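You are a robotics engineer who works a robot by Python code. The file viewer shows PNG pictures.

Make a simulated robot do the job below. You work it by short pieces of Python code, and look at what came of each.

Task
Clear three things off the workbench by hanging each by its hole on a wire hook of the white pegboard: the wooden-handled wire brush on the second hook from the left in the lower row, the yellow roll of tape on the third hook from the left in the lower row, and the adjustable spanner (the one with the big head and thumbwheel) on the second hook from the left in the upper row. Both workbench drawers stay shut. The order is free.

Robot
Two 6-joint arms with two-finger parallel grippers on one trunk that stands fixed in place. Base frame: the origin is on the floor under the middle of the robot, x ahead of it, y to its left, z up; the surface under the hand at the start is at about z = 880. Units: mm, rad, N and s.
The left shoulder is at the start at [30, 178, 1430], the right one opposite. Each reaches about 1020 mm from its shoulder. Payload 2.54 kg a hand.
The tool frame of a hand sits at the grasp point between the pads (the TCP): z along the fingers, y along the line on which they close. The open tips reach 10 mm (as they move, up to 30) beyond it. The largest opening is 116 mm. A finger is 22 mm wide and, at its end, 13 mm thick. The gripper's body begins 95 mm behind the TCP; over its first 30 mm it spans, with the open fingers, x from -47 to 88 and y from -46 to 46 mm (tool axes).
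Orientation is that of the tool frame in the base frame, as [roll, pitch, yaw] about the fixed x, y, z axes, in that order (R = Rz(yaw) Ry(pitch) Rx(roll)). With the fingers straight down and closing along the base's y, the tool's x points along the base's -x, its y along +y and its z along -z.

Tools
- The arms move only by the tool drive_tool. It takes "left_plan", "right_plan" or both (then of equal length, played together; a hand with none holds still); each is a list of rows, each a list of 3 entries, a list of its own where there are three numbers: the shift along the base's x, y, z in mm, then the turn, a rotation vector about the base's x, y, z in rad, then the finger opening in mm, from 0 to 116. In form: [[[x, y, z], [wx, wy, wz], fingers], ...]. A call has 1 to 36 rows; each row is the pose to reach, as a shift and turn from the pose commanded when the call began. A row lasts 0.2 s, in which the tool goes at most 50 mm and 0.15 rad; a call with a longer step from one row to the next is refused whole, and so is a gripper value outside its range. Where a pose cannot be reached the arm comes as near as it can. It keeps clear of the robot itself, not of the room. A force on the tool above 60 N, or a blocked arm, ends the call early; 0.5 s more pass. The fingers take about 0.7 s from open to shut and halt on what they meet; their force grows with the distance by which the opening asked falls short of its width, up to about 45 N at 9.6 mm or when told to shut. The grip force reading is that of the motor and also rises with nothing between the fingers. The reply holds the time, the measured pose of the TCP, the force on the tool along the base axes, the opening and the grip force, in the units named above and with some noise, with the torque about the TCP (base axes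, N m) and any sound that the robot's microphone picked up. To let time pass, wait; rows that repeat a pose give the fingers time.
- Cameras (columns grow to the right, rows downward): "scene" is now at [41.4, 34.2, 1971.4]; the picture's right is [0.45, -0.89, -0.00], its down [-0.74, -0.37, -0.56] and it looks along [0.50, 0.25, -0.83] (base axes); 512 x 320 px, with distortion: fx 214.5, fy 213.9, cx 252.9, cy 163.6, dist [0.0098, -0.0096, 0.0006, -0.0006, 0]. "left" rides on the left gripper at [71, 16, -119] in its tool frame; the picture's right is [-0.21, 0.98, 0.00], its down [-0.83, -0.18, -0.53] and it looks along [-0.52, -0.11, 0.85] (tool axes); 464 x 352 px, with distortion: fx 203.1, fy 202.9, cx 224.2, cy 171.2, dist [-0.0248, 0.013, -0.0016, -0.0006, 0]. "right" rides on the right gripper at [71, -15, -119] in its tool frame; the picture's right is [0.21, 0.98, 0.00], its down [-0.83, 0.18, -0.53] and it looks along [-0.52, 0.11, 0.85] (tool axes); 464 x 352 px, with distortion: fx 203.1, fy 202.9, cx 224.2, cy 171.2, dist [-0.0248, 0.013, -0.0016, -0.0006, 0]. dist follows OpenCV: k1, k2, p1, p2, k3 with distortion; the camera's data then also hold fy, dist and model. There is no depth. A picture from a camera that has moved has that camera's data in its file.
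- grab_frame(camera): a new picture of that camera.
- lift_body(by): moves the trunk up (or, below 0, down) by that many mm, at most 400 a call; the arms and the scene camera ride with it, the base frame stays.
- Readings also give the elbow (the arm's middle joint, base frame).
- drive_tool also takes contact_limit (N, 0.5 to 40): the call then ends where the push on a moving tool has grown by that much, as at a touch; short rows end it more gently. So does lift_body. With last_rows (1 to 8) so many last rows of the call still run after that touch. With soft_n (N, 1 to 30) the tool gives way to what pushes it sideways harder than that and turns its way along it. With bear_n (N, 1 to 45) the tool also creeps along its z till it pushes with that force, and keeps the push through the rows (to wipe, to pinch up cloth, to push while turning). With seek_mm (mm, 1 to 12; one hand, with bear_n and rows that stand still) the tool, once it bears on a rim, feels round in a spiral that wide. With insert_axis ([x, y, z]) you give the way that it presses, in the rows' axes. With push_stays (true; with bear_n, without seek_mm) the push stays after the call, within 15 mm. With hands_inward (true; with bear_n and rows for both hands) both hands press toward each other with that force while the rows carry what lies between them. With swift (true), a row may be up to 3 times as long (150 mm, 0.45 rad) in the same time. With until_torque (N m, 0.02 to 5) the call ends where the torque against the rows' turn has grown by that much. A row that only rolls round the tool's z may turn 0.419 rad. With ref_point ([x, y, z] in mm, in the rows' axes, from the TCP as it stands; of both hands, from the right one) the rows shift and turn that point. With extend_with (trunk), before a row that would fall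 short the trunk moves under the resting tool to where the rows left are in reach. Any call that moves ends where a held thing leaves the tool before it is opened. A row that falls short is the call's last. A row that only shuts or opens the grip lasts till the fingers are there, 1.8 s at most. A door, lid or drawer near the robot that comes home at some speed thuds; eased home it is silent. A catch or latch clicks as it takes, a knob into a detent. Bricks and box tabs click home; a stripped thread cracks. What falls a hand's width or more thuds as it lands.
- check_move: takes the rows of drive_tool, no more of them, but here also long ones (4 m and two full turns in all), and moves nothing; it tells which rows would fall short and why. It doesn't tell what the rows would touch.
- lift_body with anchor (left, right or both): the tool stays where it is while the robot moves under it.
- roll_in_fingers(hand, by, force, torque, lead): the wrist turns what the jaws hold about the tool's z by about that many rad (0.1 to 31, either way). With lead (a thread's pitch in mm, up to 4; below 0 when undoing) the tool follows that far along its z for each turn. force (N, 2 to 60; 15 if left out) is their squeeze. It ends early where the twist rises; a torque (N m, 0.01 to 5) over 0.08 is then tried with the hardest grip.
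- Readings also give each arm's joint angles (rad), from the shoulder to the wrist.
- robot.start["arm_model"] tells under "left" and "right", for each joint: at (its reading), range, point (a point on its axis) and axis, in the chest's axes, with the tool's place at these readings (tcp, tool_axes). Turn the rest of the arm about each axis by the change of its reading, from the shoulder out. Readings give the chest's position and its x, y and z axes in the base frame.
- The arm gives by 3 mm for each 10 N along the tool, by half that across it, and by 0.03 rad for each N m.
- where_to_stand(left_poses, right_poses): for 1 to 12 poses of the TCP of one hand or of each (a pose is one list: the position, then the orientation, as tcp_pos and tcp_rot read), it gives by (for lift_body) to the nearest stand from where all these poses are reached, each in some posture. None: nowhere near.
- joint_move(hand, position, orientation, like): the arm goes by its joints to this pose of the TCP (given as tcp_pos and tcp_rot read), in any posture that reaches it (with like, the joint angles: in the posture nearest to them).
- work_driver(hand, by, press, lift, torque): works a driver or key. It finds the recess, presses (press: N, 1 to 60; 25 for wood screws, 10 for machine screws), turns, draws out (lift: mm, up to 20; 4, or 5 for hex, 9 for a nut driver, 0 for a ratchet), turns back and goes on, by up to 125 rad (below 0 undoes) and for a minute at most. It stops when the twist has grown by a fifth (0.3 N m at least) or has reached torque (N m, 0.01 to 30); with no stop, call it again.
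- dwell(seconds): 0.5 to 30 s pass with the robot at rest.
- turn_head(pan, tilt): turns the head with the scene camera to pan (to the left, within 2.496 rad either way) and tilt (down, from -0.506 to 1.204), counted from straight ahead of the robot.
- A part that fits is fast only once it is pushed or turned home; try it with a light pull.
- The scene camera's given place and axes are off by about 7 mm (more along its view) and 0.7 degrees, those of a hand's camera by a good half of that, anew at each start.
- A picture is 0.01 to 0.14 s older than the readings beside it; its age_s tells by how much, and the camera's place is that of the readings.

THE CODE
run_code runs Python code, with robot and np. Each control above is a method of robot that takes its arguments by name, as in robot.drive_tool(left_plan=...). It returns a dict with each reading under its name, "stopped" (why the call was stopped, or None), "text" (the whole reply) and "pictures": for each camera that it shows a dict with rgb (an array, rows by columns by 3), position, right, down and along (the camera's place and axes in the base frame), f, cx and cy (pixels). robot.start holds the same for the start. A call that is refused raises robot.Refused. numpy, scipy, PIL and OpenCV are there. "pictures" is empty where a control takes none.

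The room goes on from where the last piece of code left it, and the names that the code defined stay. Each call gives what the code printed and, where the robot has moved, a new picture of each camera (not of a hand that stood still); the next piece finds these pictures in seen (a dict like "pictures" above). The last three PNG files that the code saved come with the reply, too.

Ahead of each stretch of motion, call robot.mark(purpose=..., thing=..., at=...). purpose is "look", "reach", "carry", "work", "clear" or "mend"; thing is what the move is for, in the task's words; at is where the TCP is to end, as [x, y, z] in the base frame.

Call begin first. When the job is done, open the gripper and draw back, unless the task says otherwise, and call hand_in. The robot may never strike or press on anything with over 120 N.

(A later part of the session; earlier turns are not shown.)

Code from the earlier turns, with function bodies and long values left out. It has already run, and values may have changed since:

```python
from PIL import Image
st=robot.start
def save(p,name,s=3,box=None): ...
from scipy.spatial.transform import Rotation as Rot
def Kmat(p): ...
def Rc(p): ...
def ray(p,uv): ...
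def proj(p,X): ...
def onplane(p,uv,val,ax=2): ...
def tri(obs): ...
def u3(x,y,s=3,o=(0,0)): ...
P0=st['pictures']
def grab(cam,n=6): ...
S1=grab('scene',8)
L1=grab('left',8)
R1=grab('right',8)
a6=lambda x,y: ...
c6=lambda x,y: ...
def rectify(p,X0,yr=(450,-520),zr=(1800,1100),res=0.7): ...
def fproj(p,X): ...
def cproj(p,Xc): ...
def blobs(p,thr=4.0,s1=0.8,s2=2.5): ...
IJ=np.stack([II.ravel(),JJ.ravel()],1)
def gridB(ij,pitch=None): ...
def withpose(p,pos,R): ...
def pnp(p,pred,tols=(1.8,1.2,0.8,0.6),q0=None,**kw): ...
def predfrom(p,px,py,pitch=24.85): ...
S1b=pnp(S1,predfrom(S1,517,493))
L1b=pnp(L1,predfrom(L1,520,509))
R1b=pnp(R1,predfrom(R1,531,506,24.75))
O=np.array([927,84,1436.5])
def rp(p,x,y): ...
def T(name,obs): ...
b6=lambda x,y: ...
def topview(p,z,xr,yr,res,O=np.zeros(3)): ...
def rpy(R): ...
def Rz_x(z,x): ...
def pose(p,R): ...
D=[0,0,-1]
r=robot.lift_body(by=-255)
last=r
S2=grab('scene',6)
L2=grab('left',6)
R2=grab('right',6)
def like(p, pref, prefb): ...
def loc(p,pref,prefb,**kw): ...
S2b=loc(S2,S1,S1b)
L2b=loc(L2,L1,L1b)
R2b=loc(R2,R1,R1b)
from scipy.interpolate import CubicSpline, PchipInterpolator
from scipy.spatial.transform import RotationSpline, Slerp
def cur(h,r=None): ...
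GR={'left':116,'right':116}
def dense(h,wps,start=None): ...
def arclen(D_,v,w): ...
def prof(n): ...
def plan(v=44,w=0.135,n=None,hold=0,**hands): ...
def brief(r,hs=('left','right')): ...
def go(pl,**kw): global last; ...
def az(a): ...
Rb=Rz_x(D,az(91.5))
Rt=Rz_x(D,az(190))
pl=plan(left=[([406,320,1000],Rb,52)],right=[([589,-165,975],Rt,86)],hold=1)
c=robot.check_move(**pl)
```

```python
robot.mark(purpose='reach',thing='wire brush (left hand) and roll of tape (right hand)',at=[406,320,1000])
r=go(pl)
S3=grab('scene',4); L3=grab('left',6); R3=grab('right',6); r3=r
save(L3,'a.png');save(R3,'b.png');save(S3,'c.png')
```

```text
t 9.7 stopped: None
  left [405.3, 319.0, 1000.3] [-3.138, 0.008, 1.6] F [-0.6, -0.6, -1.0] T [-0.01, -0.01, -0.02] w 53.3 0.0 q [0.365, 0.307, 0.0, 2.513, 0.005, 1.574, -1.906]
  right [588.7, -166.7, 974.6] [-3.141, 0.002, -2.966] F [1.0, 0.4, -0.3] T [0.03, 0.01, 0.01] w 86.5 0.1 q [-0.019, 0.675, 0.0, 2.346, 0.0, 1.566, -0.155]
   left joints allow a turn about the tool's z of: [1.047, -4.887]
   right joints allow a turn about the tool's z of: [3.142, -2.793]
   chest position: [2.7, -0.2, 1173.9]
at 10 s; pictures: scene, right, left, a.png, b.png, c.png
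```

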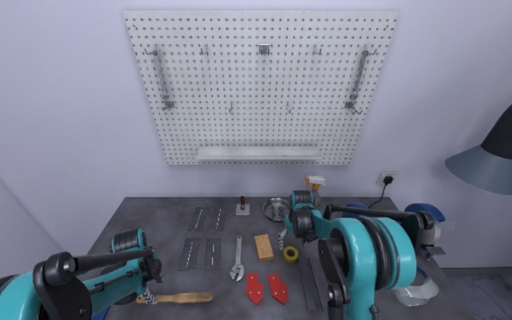

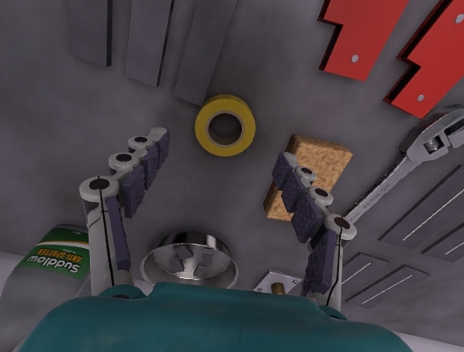

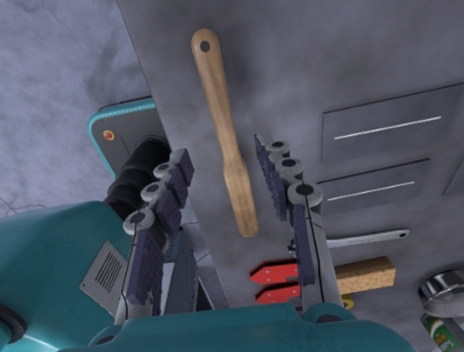

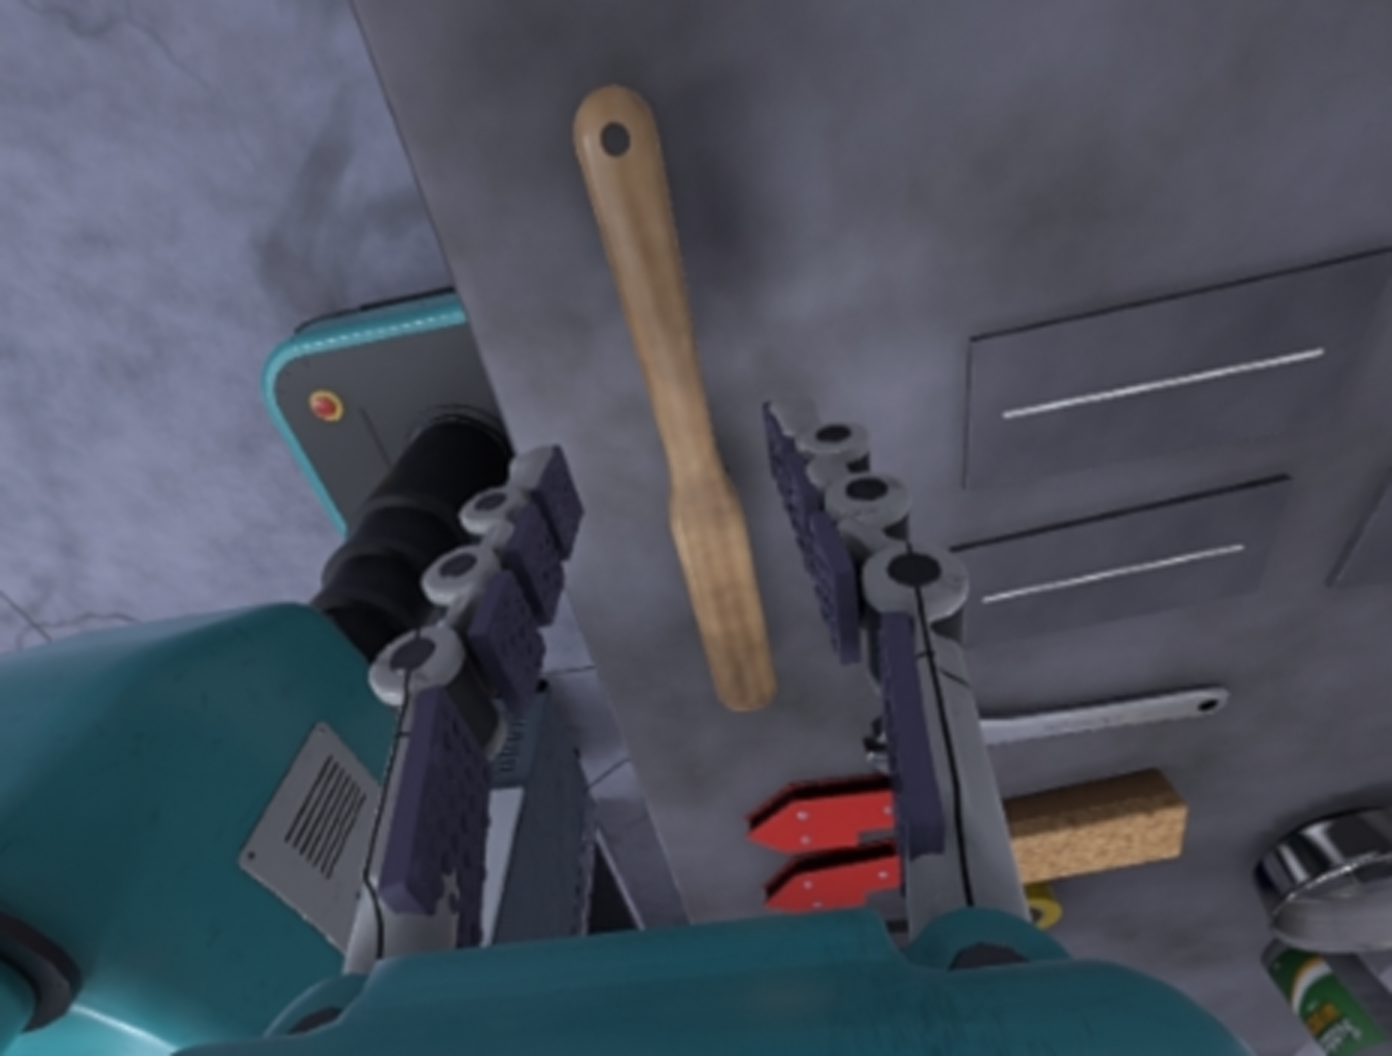

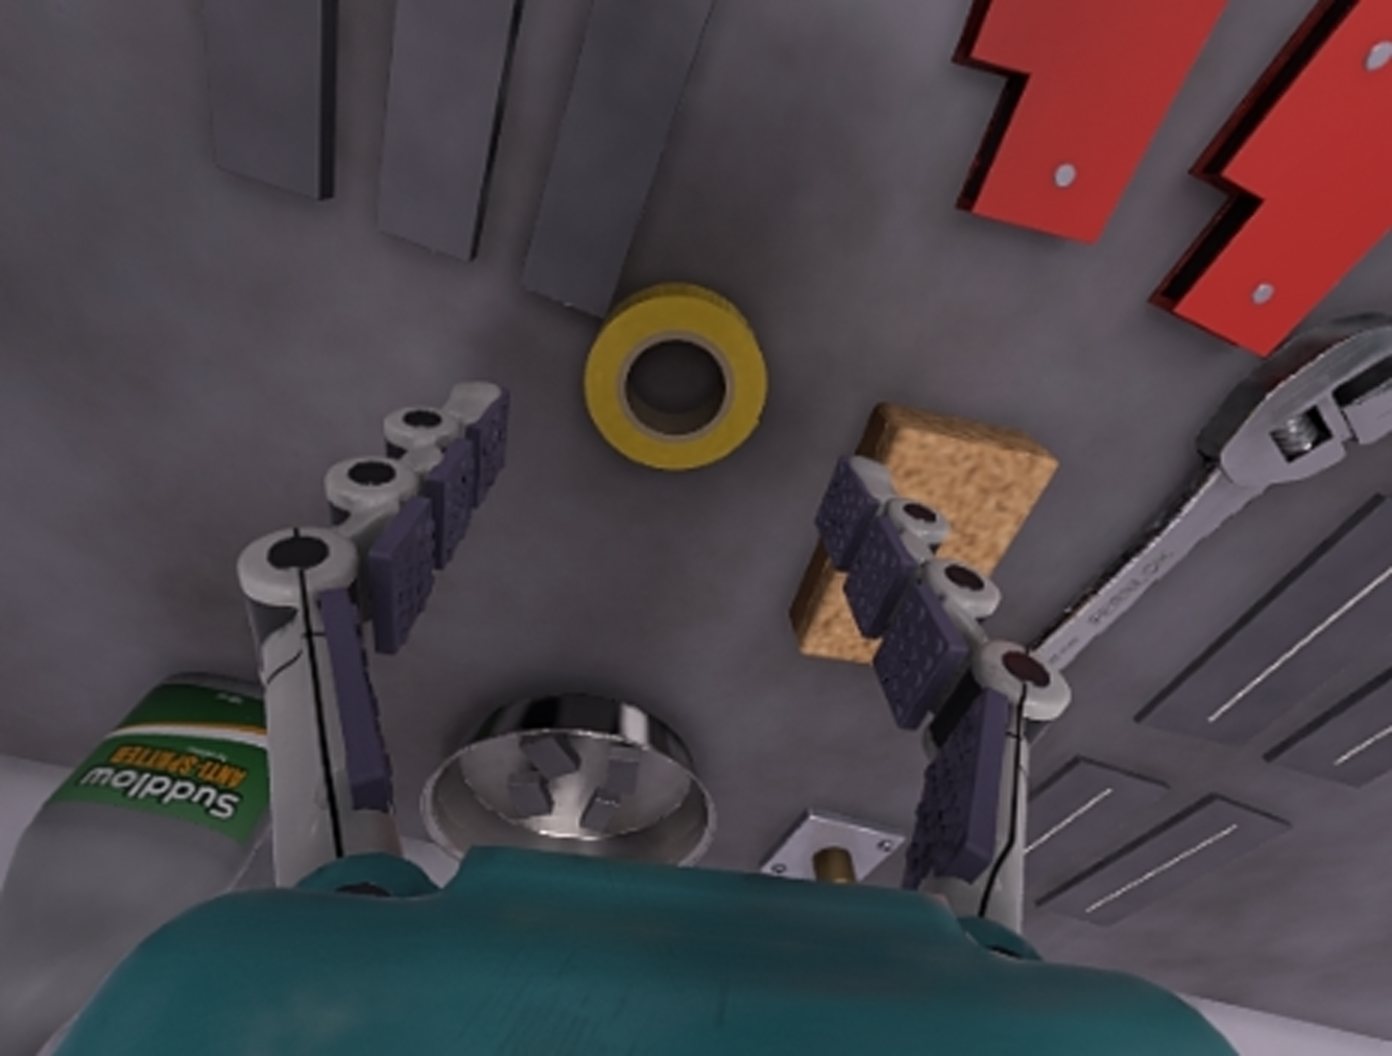

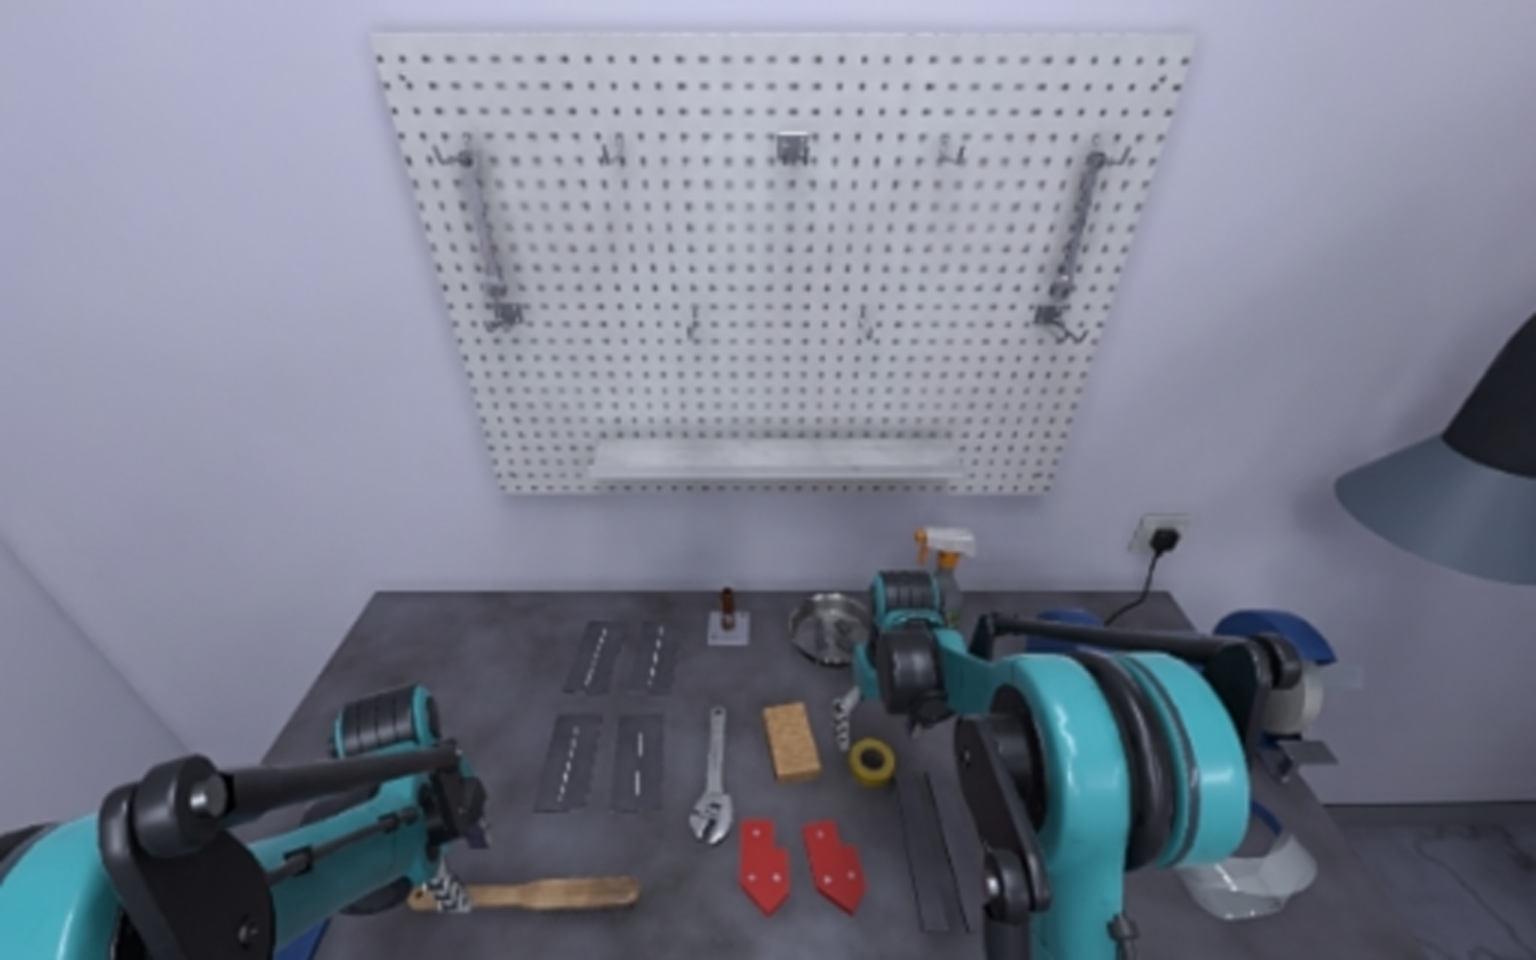

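```python
def intool(p,h,r):
    t,R=cur(h,r);return withpose(p,R.T@(np.array(p['position'])-t),R.T@Rc(p))
for h,p,r_ in (('left',L3,r3),('left',P0['left'],st),('right',R3,r3),('right',P0['right'],st)):
    q=intool(p,h,r_);print(h,q['position'],q['along'],q['right'])
def basef(q): return withpose(q,q['position']+O,Rc(q))
L3c=basef(like(L3,L1,L1b));R3c=basef(like(R3,R1,R1b))
for nm,p in (('raw',L3),('cor',L3c)):
    q=intool(p,'left',r3)
    print(nm,'L tips',onplane(q,u3(558,446),-26.6,1),onplane(q,u3(583,512),-26.6,1),onplane(q,u3(567,557),-26.6,1),onplane(q,u3(763,404),26.6,1))
for nm,p in (('raw',R3),('cor',R3c)):
    q=intool(p,'right',r3)
    print(nm,'R tips',onplane(q,u3(840,455),43.2,1),onplane(q,u3(815,522),43.2,1),onplane(q,u3(838,570),43.2,1),onplane(q,u3(510,392),-43.2,1))
S2c,L2c,R2c=basef(S2b),basef(L2b),basef(R2b)
tv=lambda p,x,y,z:fproj(p,[[x,y,z]])[0]
print('brush hole',tri([(L3c,u3(615,138)),(S2c,tv(S2c,406.8,397.2,912)),(R2c,tv(R2c,404.6,399.3,912)),(L2c,tv(L2c,407.6,393.6,912))]))
print('tape',tri([(R3c,u3(675,388)),(S2c,tv(S2c,588.5,-165.3,899)),(R2c,tv(R2c,589.5,-165.7,899)),(L2c,tv(L2c,590,-164,899))]))
print('spanner hole',tri([(L3c,u3(1208,704)),(S2c,u3(719,711)),(basef(R1b),u3(764,398))]))
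Image.fromarray(topview(L3c,917,(370,450),(250,430),0.14)).save('a.png')
Image.fromarray(topview(R3c,899,(520,660),(-240,-60),0.2)).save('b.png')
Image.fromarray(np.hstack([topview(p,890,(460,700),(0,120),0.28) for p in (L3c,R3c,R2c)])).save('c.png')
```

```text
left [  70.074   13.654 -118.414] [-0.521 -0.114  0.846] [-0.214  0.977 -0.   ]
left [  71.146   16.888 -118.068] [-0.522 -0.113  0.846] [-0.213  0.977 -0.001]
right [  72.999  -15.616 -121.637] [-0.522  0.114  0.845] [0.215 0.977 0.001]
right [  71.313  -16.092 -122.222] [-0.521  0.116  0.845] [ 0.215  0.977 -0.002]
raw L tips [ 14.253 -26.6    12.176] [ -5.462 -26.6    13.494] [ -3.03  -26.6    -9.177] [-13.752  26.6    78.   ]
cor L tips [ 13.875 -26.6    16.716] [ -6.357 -26.6    17.793] [ -3.479 -26.6    -5.714] [-4.783 26.6   59.133]
raw R tips [11.245 43.2   23.48 ] [-9.463 43.2   21.904] [-7.193 43.2   -3.119] [ 11.311 -43.2    20.538]
cor R tips [13.095 43.2   18.   ] [-7.135 43.2   16.682] [-4.911 43.2   -7.584] [  7.809 -43.2    28.536]
brush hole (array([403.551, 391.366, 922.753]), [array([ 1.5, -0.6]), array([ 0.3, -0.3]), array([0.2, 0.1]), array([-0.1, -0.8])])
tape (array([ 589.518, -164.99 ,  897.7  ]), [array([-1.2,  0.7]), array([-0.1, -0. ]), array([ 0.2, -0.1]), array([-0.2, -0.2])])
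spanner hole (array([672.087,  57.787, 889.014]), [array([2.1, 0.2]), array([-0.2,  0.2]), array([-0.3, -0.4])])
at 10 s; pictures: a.png, b.png, c.png
```

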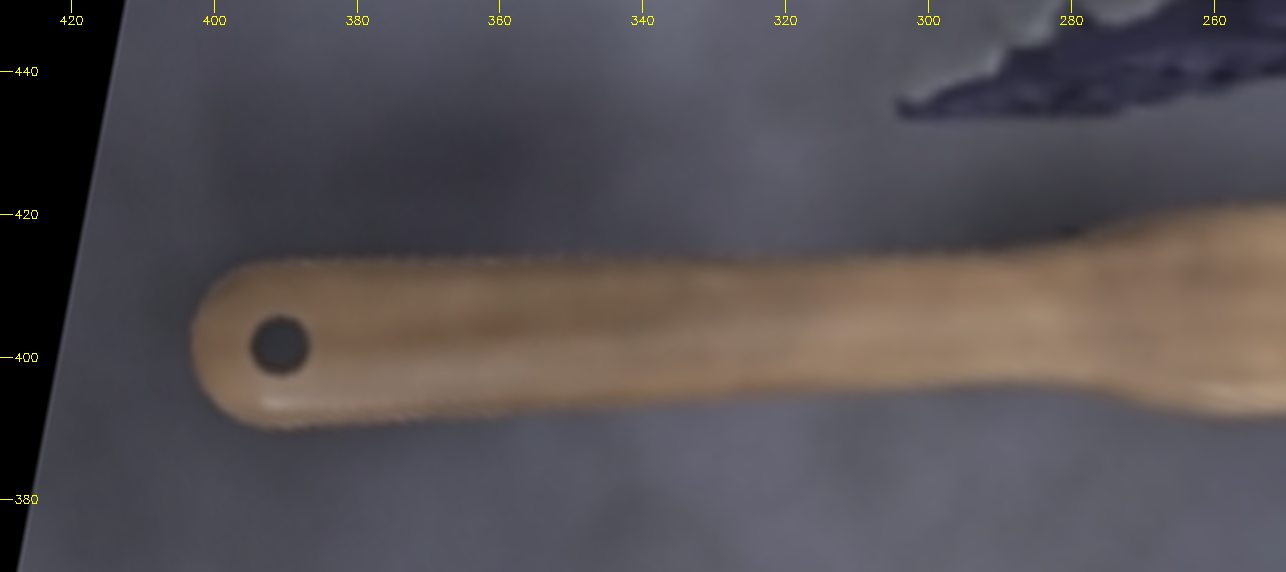

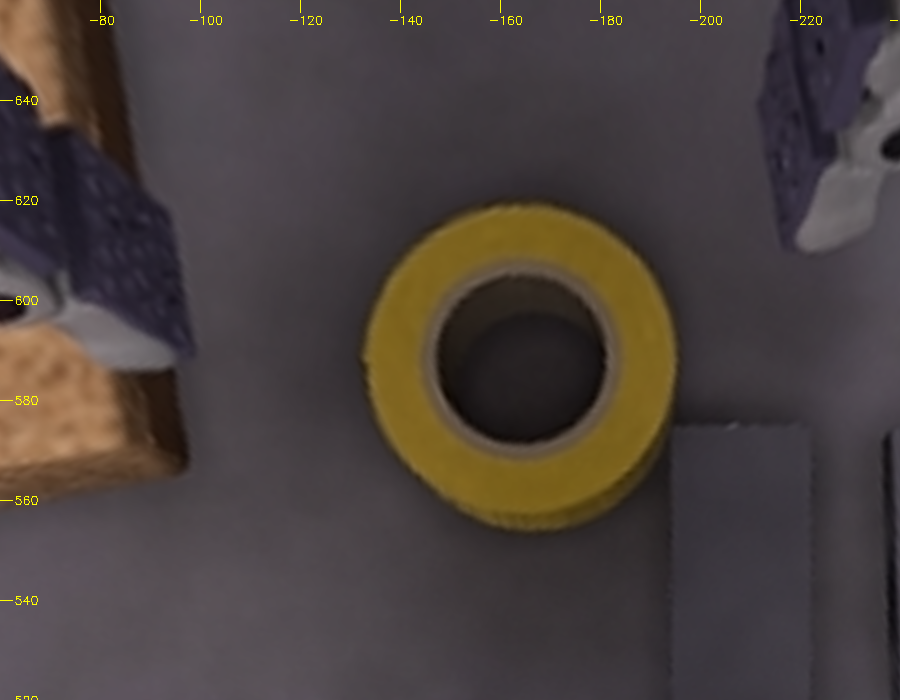

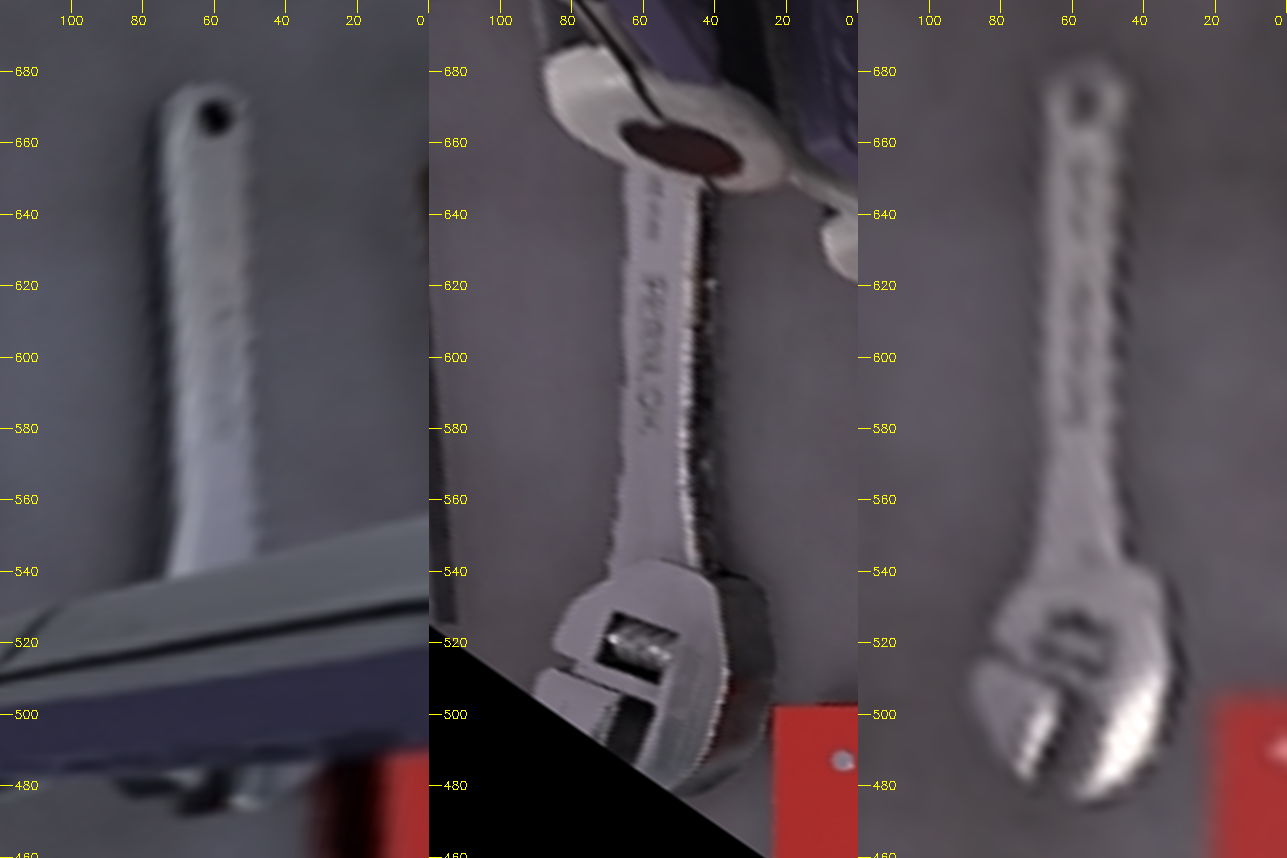

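```python
NOM={'left':withpose(L3,[71,16,-119],Rc(intool(L3,'left',r3))),'right':withpose(R3,[71,-15,-119],Rc(intool(R3,'right',r3)))}
def mount(h,p,pb):
    dR=Rc(p).T@Rc(pb); dt=Rc(p).T@(pb['position']+O-p['position'])
    return withpose(p,NOM[h]['position']+Rc(NOM[h])@dt,Rc(NOM[h])@dR)
ML=mount('left',L1,L1b);MR=mount('right',R1,R1b);print(ML['position'],MR['position'])
capsL={116:[(329,576),(1024,443),(263,659),(1106,512),(168,781),(1234,620)],53.3:[(490,502),(833,434),(456,568),(866,489),(412,654),(913,569)]}
capsR={116:[(320,431),(1001,555),(243,493),(1065,632),(121,591),(1154,745)],86.5:[(421,418),(921,513),(371,472),(963,578),(298,552),(1026,667)]}
for M,caps in((ML,capsL),(MR,capsR)):
    for w,c in caps.items():
        print(w,[onplane(M,u3(*x),12,0)[1:].round(1) for x in c])
print('tipsL open',onplane(ML,u3(428,505),10,0),onplane(ML,u3(912,410),10,0),'53',onplane(ML,u3(558,446),10,0),onplane(ML,u3(763,404),10,0))
print('tipsR open',onplane(MR,u3(433,402),10,0),onplane(MR,u3(908,491),10,0),'86',onplane(MR,u3(510,392),10,0),onplane(MR,u3(840,455),10,0))
```

```text
[  73.393   16.705 -117.765] [  71.567  -13.136 -119.931]
116 [array([-69.3, -18.8]), array([ 69.1, -18.4]), array([-70.2, -41.9]), array([ 69.8, -42.1]), array([-70.6, -65.5]), array([ 70.4, -65.9])]
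53.3 [array([-38.6,  -0.4]), array([38.4, -0.4]), array([-39.3, -24.5]), array([ 39.1, -23.7]), array([-39.9, -47.1]), array([ 39.6, -47.2])]
116 [array([-67. , -17.4]), array([ 70.5, -16.6]), array([-67.6, -40.3]), array([ 71.8, -39.7]), array([-68.2, -63.8]), array([ 72.1, -63.6])]
86.5 [array([-53. ,  -4.7]), array([56.7, -4.5]), array([-53.5, -28. ]), array([ 56.8, -28. ]), array([-53.8, -51.6]), array([ 58. , -50.8])]
tipsL open [ 10.    -57.771   8.233] [10.    57.469  7.358] 53 [ 10.   -27.61  27.1 ] [10.    26.75  26.919]
tipsR open [ 10.    -54.711   7.854] [10.    59.348  9.624] 86 [ 10.    -40.707  21.545] [10.    44.849 23.185]
at 10 s; pictures: none, as the robot has not moved
```

```python
Rb=Rz_x(D,az(92.2))
robot.mark(purpose='reach',thing='wire brush (left hand) and roll of tape (right hand)',at=[407,319,928])
pl=plan(v=24,left=[([406.8,319,928],Rb,42)],right=[([590.5,-165.3,909],Rt,80)])
for k,gs in(('left_plan',[42,30,20,8,0]),('right_plan',[80,70,63,57,54])):
    e=pl[k][-1];pl[k]+= [[e[0],e[1],g] for g in gs]
r4=go(pl)
L4=grab('left',6); R4=grab('right',6)
save(L4,'a.png');save(R4,'b.png')
```

```text
t 13.3 stopped: None
  left [405.6, 319.0, 928.3] [3.136, -0.007, 1.609] F [0.5, 0.0, -0.6] T [0.04, 0.0, -0.01] w 0.0 37.2 q [0.36, 0.529, 0.0, 2.773, -0.003, 1.56, -1.892]
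  right [588.4, -165.0, 911.0] [-3.139, 0.0, -2.968] F [0.0, 0.1, 1.3] T [0.04, -0.07, 0.03] w 61.0 25.1 q [-0.024, 0.819, 0.0, 2.487, -0.002, 1.569, -0.15]
   left joints allow a turn about the tool's z of: [1.047, -4.887]
   right joints allow a turn about the tool's z of: [3.142, -2.793]
   chest position: [2.7, -0.1, 1173.9]
at 13 s; pictures: scene, right, left, a.png, b.png
```

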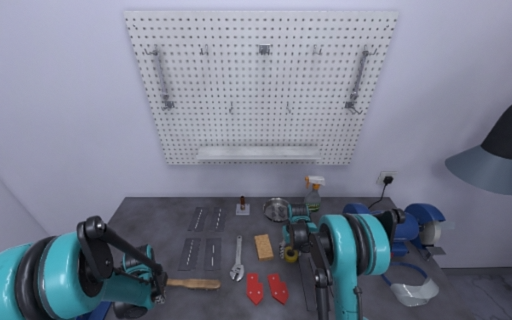

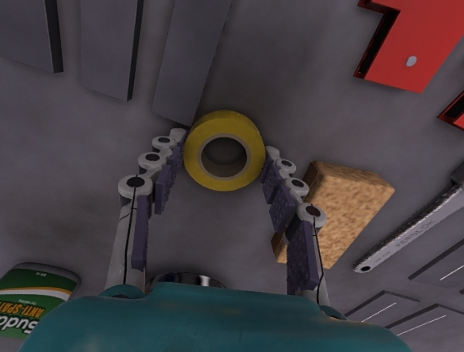

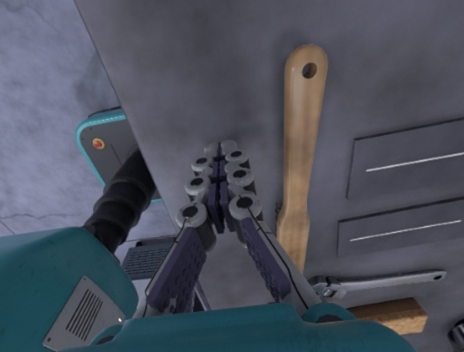

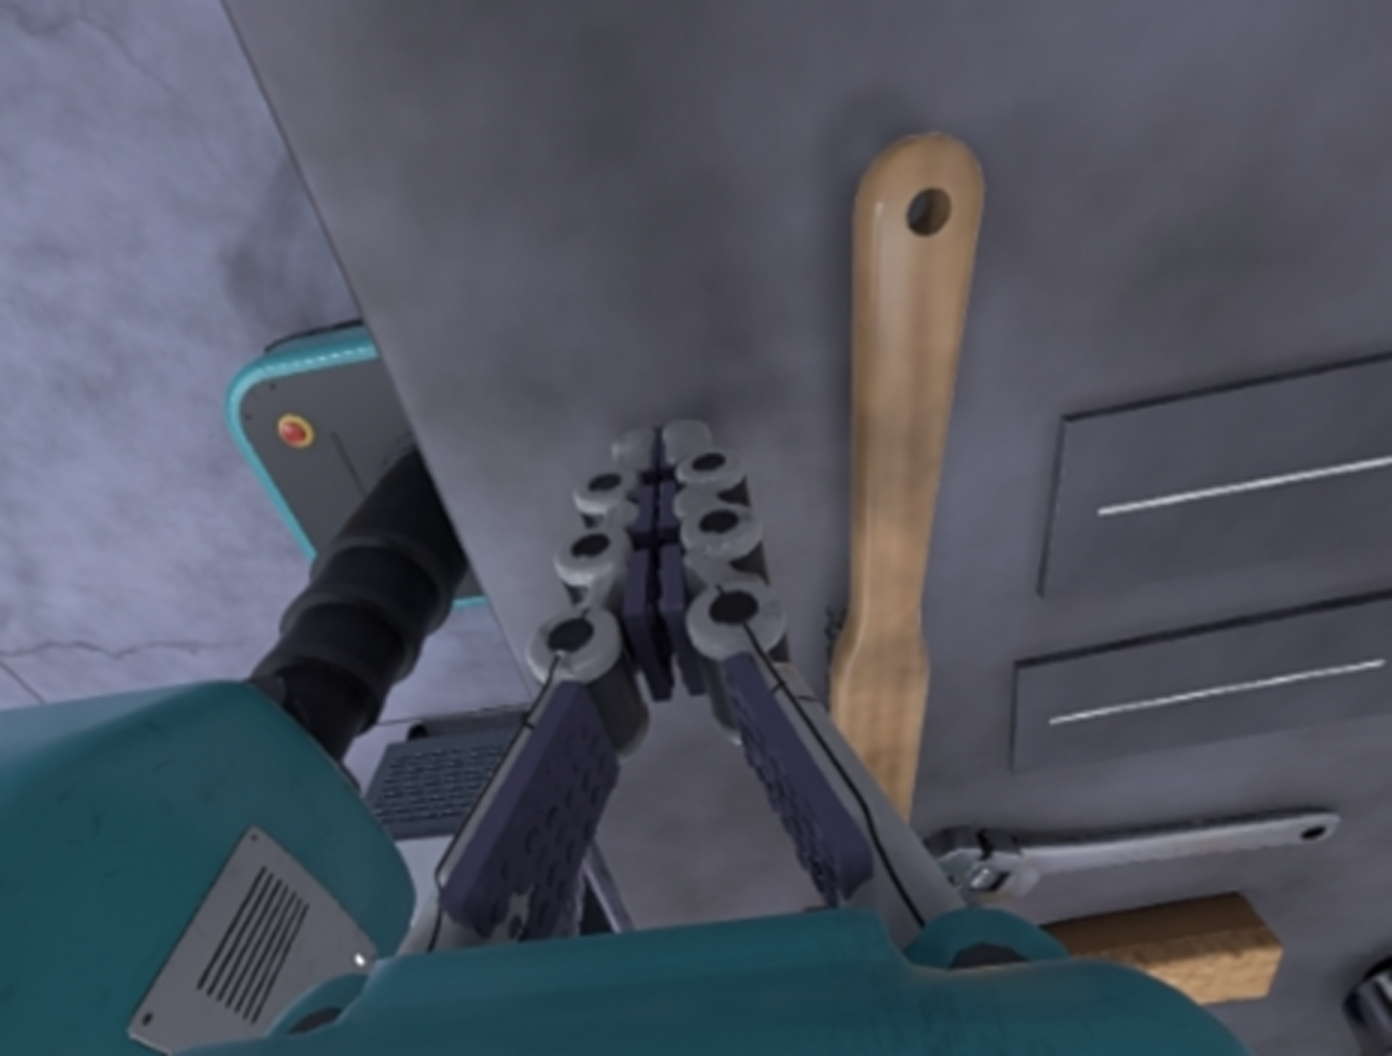

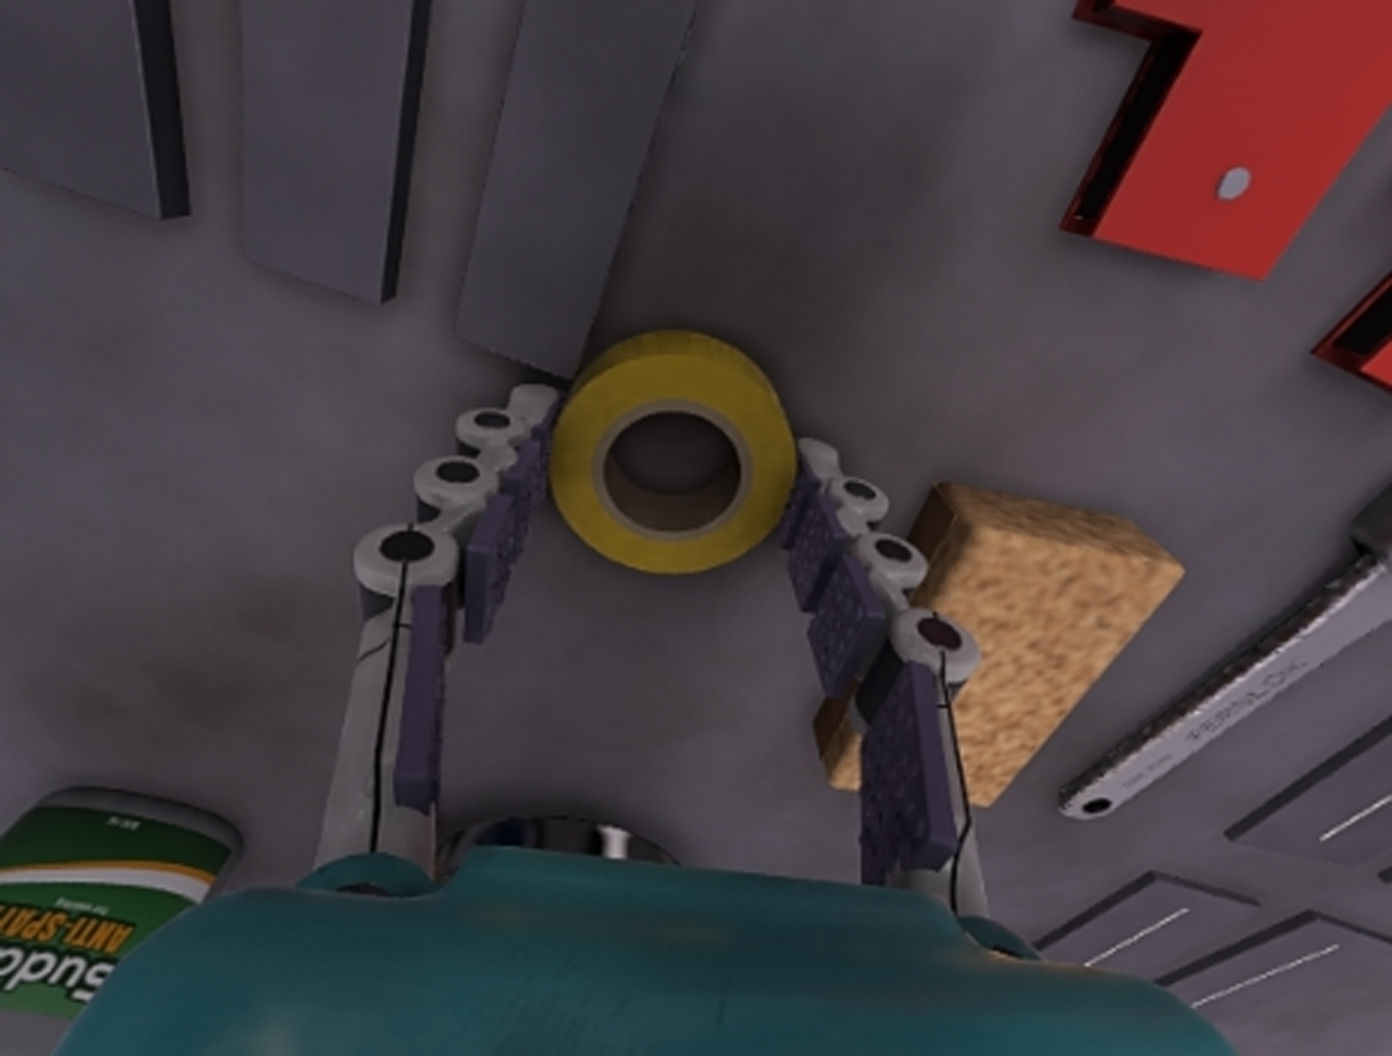

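```python
print(r4['text']);print(np.round([x[0] for x in pl['left_plan']],1),np.round([x[1] for x in pl['left_plan']],3),[x[2] for x in pl['left_plan']])
S4=grab('scene',6);S4c=basef(loc(S4,S2,S2b))
L4c=basef(like(L4,L1,L1b));R4c=basef(like(R4,R1,R1b))
print(intool(L4,'left',r4)['position'],intool(R4,'right',r4)['position'])
Image.fromarray(np.vstack([topview(p,917,(370,490),(100,450),0.28) for p in (S4c,L4c,L3c)])).save('a.png')
save(L4,'b.png',16,(275,35,340,100))
save(S4,'c.png',6,(110,220,310,320))
```

```text
time_s: 13.3
left_tcp_pos: [405.6, 319.0, 928.3]
left_tcp_rot: [3.136, -0.007, 1.609]
left_contact_force: [0.5, 0.0, -0.6]
left_mean force: [-0.17, 0.17, 0.1]
left_ft_torque: [0.04, 0.0, -0.01]
left_grip_width: 0.0
left_gripper_force: 37.2
left_joint angles: [0.36, 0.529, 0.0, 2.773, -0.003, 1.56, -1.892]
left_elbow: [198.9, 237.8, 1481.1]
right_tcp_pos: [588.4, -165.0, 911.0]
right_tcp_rot: [-3.139, 0.0, -2.968]
right_contact_force: [0.0, 0.1, 1.3]
right_mean force: [0.02, -0.06, -0.01]
right_ft_torque: [0.04, -0.07, 0.03]
right_grip_width: 61.0
right_gripper_force: 25.1
right_joint angles: [-0.024, 0.819, 0.0, 2.487, -0.002, 1.569, -0.15]
right_elbow: [287.0, -174.3, 1418.1]
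left joints allow a turn about the tool's z of: [1.047, -4.887]
right joints allow a turn about the tool's z of: [3.142, -2.793]
trunk travel left (down, up): [-223.0, 317.0]
chest position: [2.7, -0.1, 1173.9]
chest axes: [[1.0, 0.0, -0.0029], [0.0, 1.0, -0.0005], [0.0029, 0.0005, 1.0]]
head pan, tilt: [0.0, 0.62]
[[  0.1   0.   -4.5]
 [  0.4   0.  -18.1]
 [  0.8   0.  -36.1]
 [  1.1   0.  -54.2]
 [  1.4   0.  -67.8]
 [  1.5   0.  -72.3]
 [  1.5   0.  -72.3]
 [  1.5   0.  -72.3]
 [  1.5   0.  -72.3]
 [  1.5   0.  -72.3]
 [  1.5   0.  -72.3]] [[ 0.001 -0.     0.001]
 [ 0.002 -0.001  0.002]
 [ 0.004 -0.002  0.005]
 [ 0.006 -0.002  0.007]
 [ 0.008 -0.003  0.009]
 [ 0.008 -0.003  0.009]
 [ 0.008 -0.003  0.009]
 [ 0.008 -0.003  0.009]
 [ 0.008 -0.003  0.009]
 [ 0.008 -0.003  0.009]
 [ 0.008 -0.003  0.009]] [51.37500000000001, 49.50000000000001, 47.000000000000036, 44.50000000000004, 42.62500000000001, 42.0, 42, 30, 20, 8, 0]
n 763 rms 0.125 origin [ 924.878   87.658 1436.422] drot deg [-0.081  0.42  -0.097]
[  71.545   14.568 -117.422] [  70.316  -13.973 -120.464]
at 13 s; pictures: a.png, b.png, c.png
```

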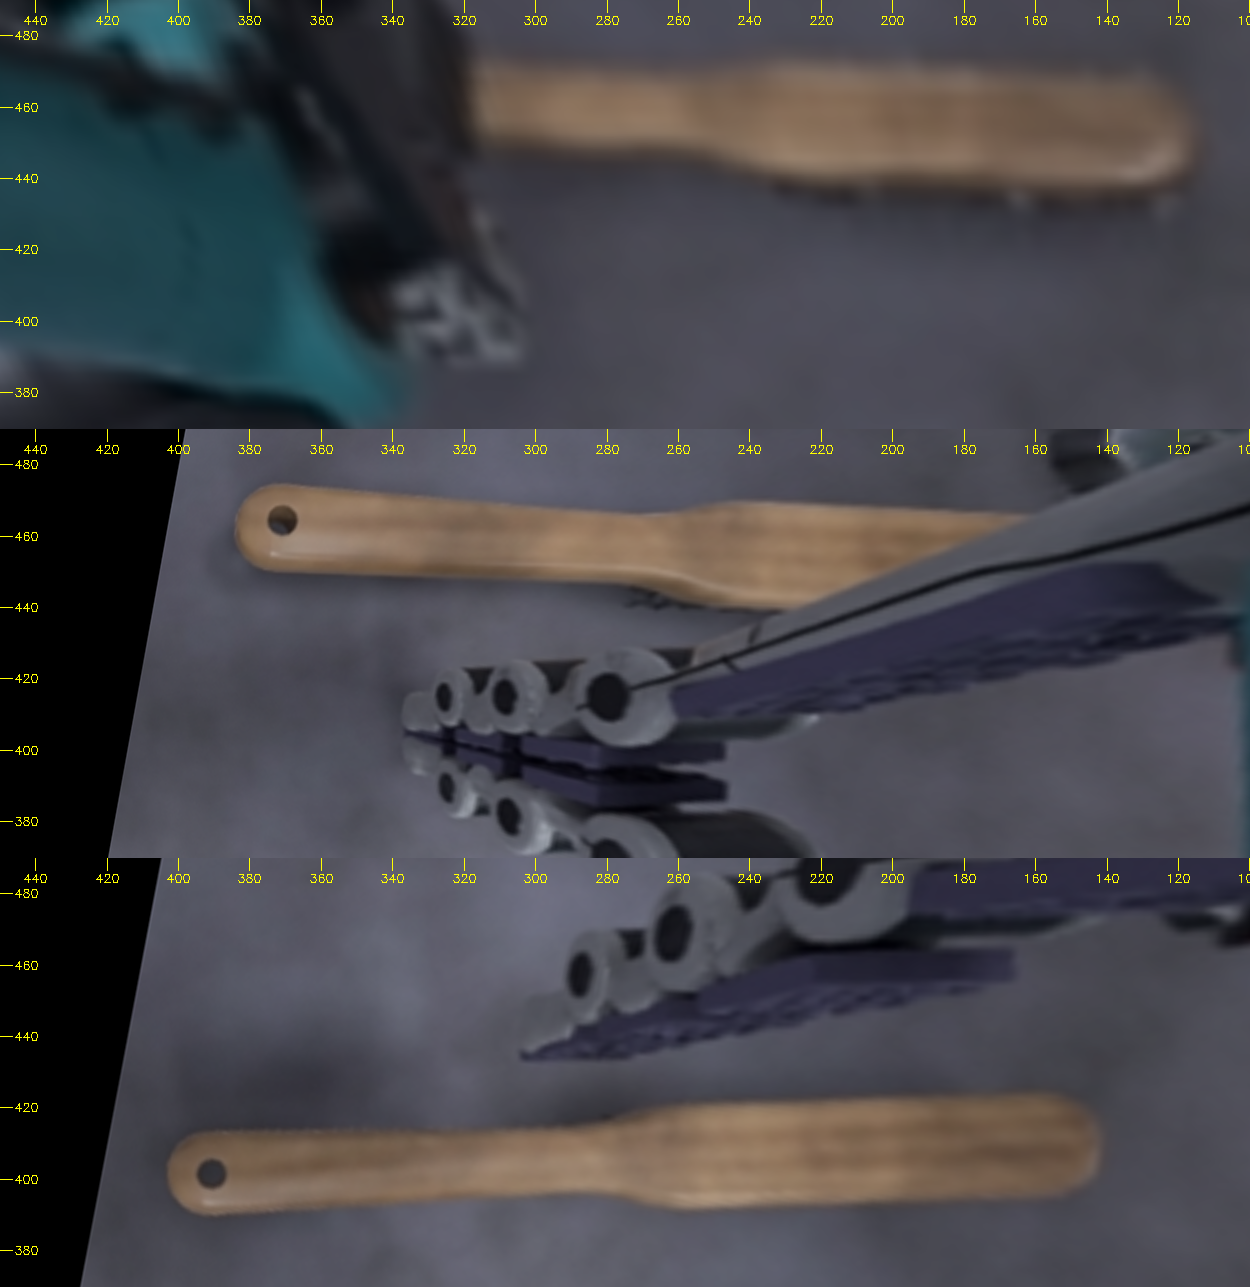

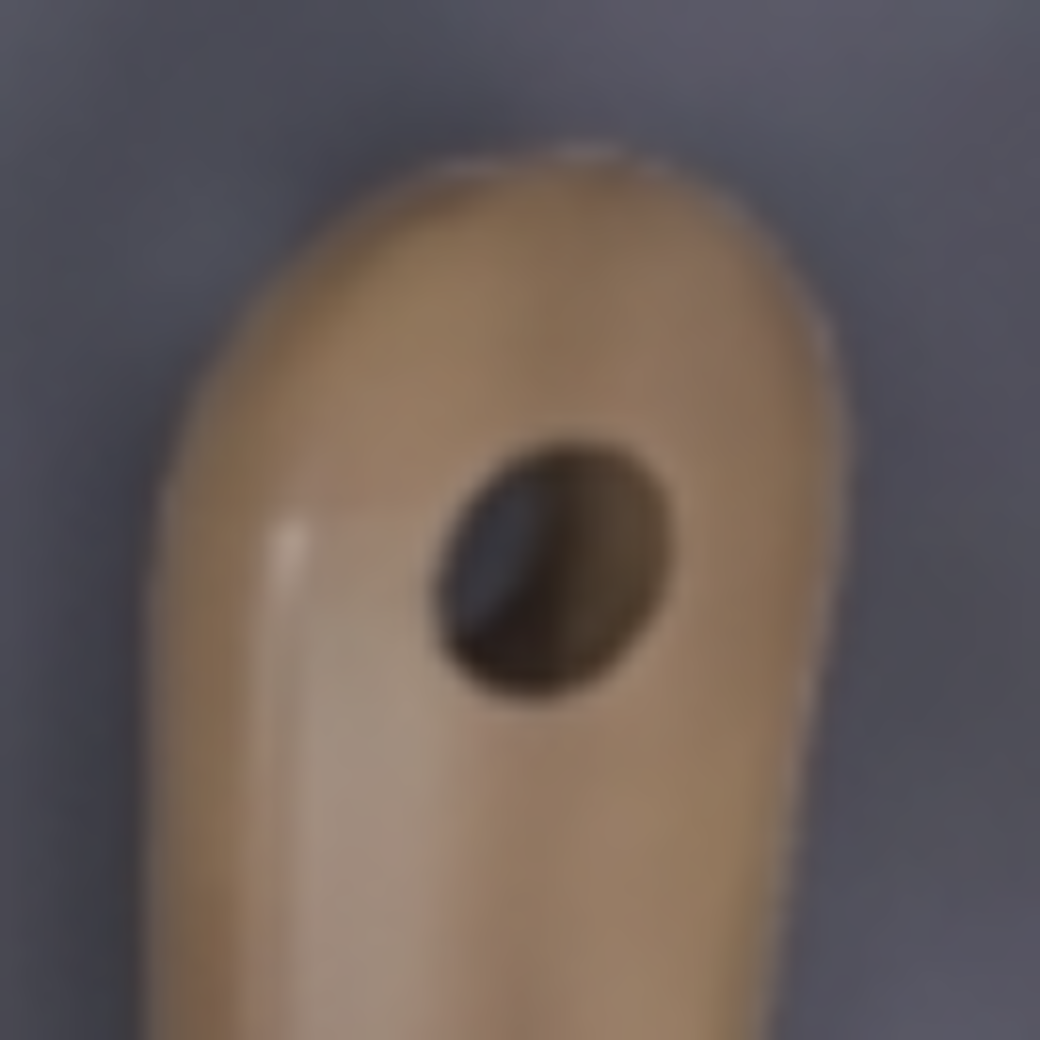

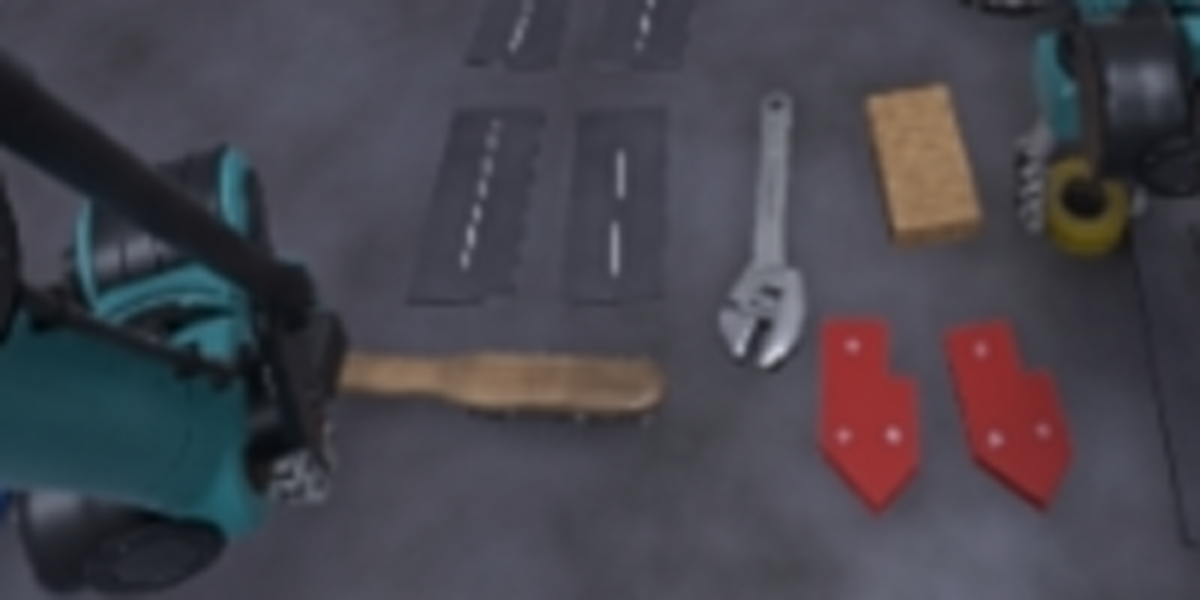

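```python
def nomR(s):
    al=np.array([-0.5215,-0.1142*s,0.8456]);al/=np.linalg.norm(al);ri=np.array([-0.2139*s,0.9769,0]);ri-=al*(ri@al);ri/=np.linalg.norm(ri);return np.array([ri,np.cross(al,ri),al]).T
NOM={'left':withpose(L3,[71,15.5,-118.6],nomR(1)),'right':withpose(R3,[71,-15.4,-119.3],nomR(-1))}
def tcp_of(p,h):
    R=Rc(p)@Rc(NOM[h]).T;return np.array(p['position'])-R@NOM[h]['position'],R
def cur(h,r=None):
    if r is not None: return np.array(r[h+'_tcp_pos'],float),Rot.from_euler('xyz',r[h+'_tcp_rot']).as_matrix()
    return tcp_of(robot.grab_frame(camera=h)['pictures'][h],h)
for p in(L2,L3,L4):t,R=tcp_of(p,'left');print(t,np.round(rpy(R),4))
for p in(R2,R3,R4):t,R=tcp_of(p,'right');print(t,np.round(rpy(R),4))
Rb=Rz_x(D,az(87.4));Rm=Rz_x(D,az(90))
robot.mark(purpose='mend',thing='wire brush',at=[461.5,298,929])
pl=plan(v=20,left=[([408,317,962],Rm,25),([436,306,975],Rm,55),([460.5,298,962],Rb,55),([461.5,298,929],Rb,46)])
r5=go(pl);L5=grab('left',4);save(L5,'a.png');print(tcp_of(L5,'left'))
```

```text
[ 369.004  219.973 1549.073] [ 3.141 -0.002 -3.142]
[ 403.465  318.08  1000.093] [-3.138  0.008  1.599]
[404.776 319.583 927.07 ] [ 3.134 -0.007  1.607]
[ 400.056 -160.775 1502.058] [-3.141 -0.002 -3.14 ]
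[ 586.814 -167.216  976.971] [-3.14   0.003 -2.965]
[ 588.456 -163.258  912.001] [-3.14  -0.002 -2.965]
t 15.6 stopped: None
  left [463.0, 299.8, 930.7] [-3.133, 0.001, 1.524] F [0.1, -0.4, -0.5] T [-0.02, 0.02, 0.02] w 47.3 0.2 q [0.272, 0.592, 0.0, 2.662, 0.0, 1.574, -1.89]
   left joints allow a turn about the tool's z of: [1.047, -4.887]
   chest position: [3.1, -0.2, 1173.9]
(array([464.349, 299.052, 930.286]), array([[ 0.048,  0.999, -0.007],
       [ 0.999, -0.048, -0.002],
       [-0.003, -0.006, -1.   ]]))
at 16 s; pictures: scene, left, a.png
```

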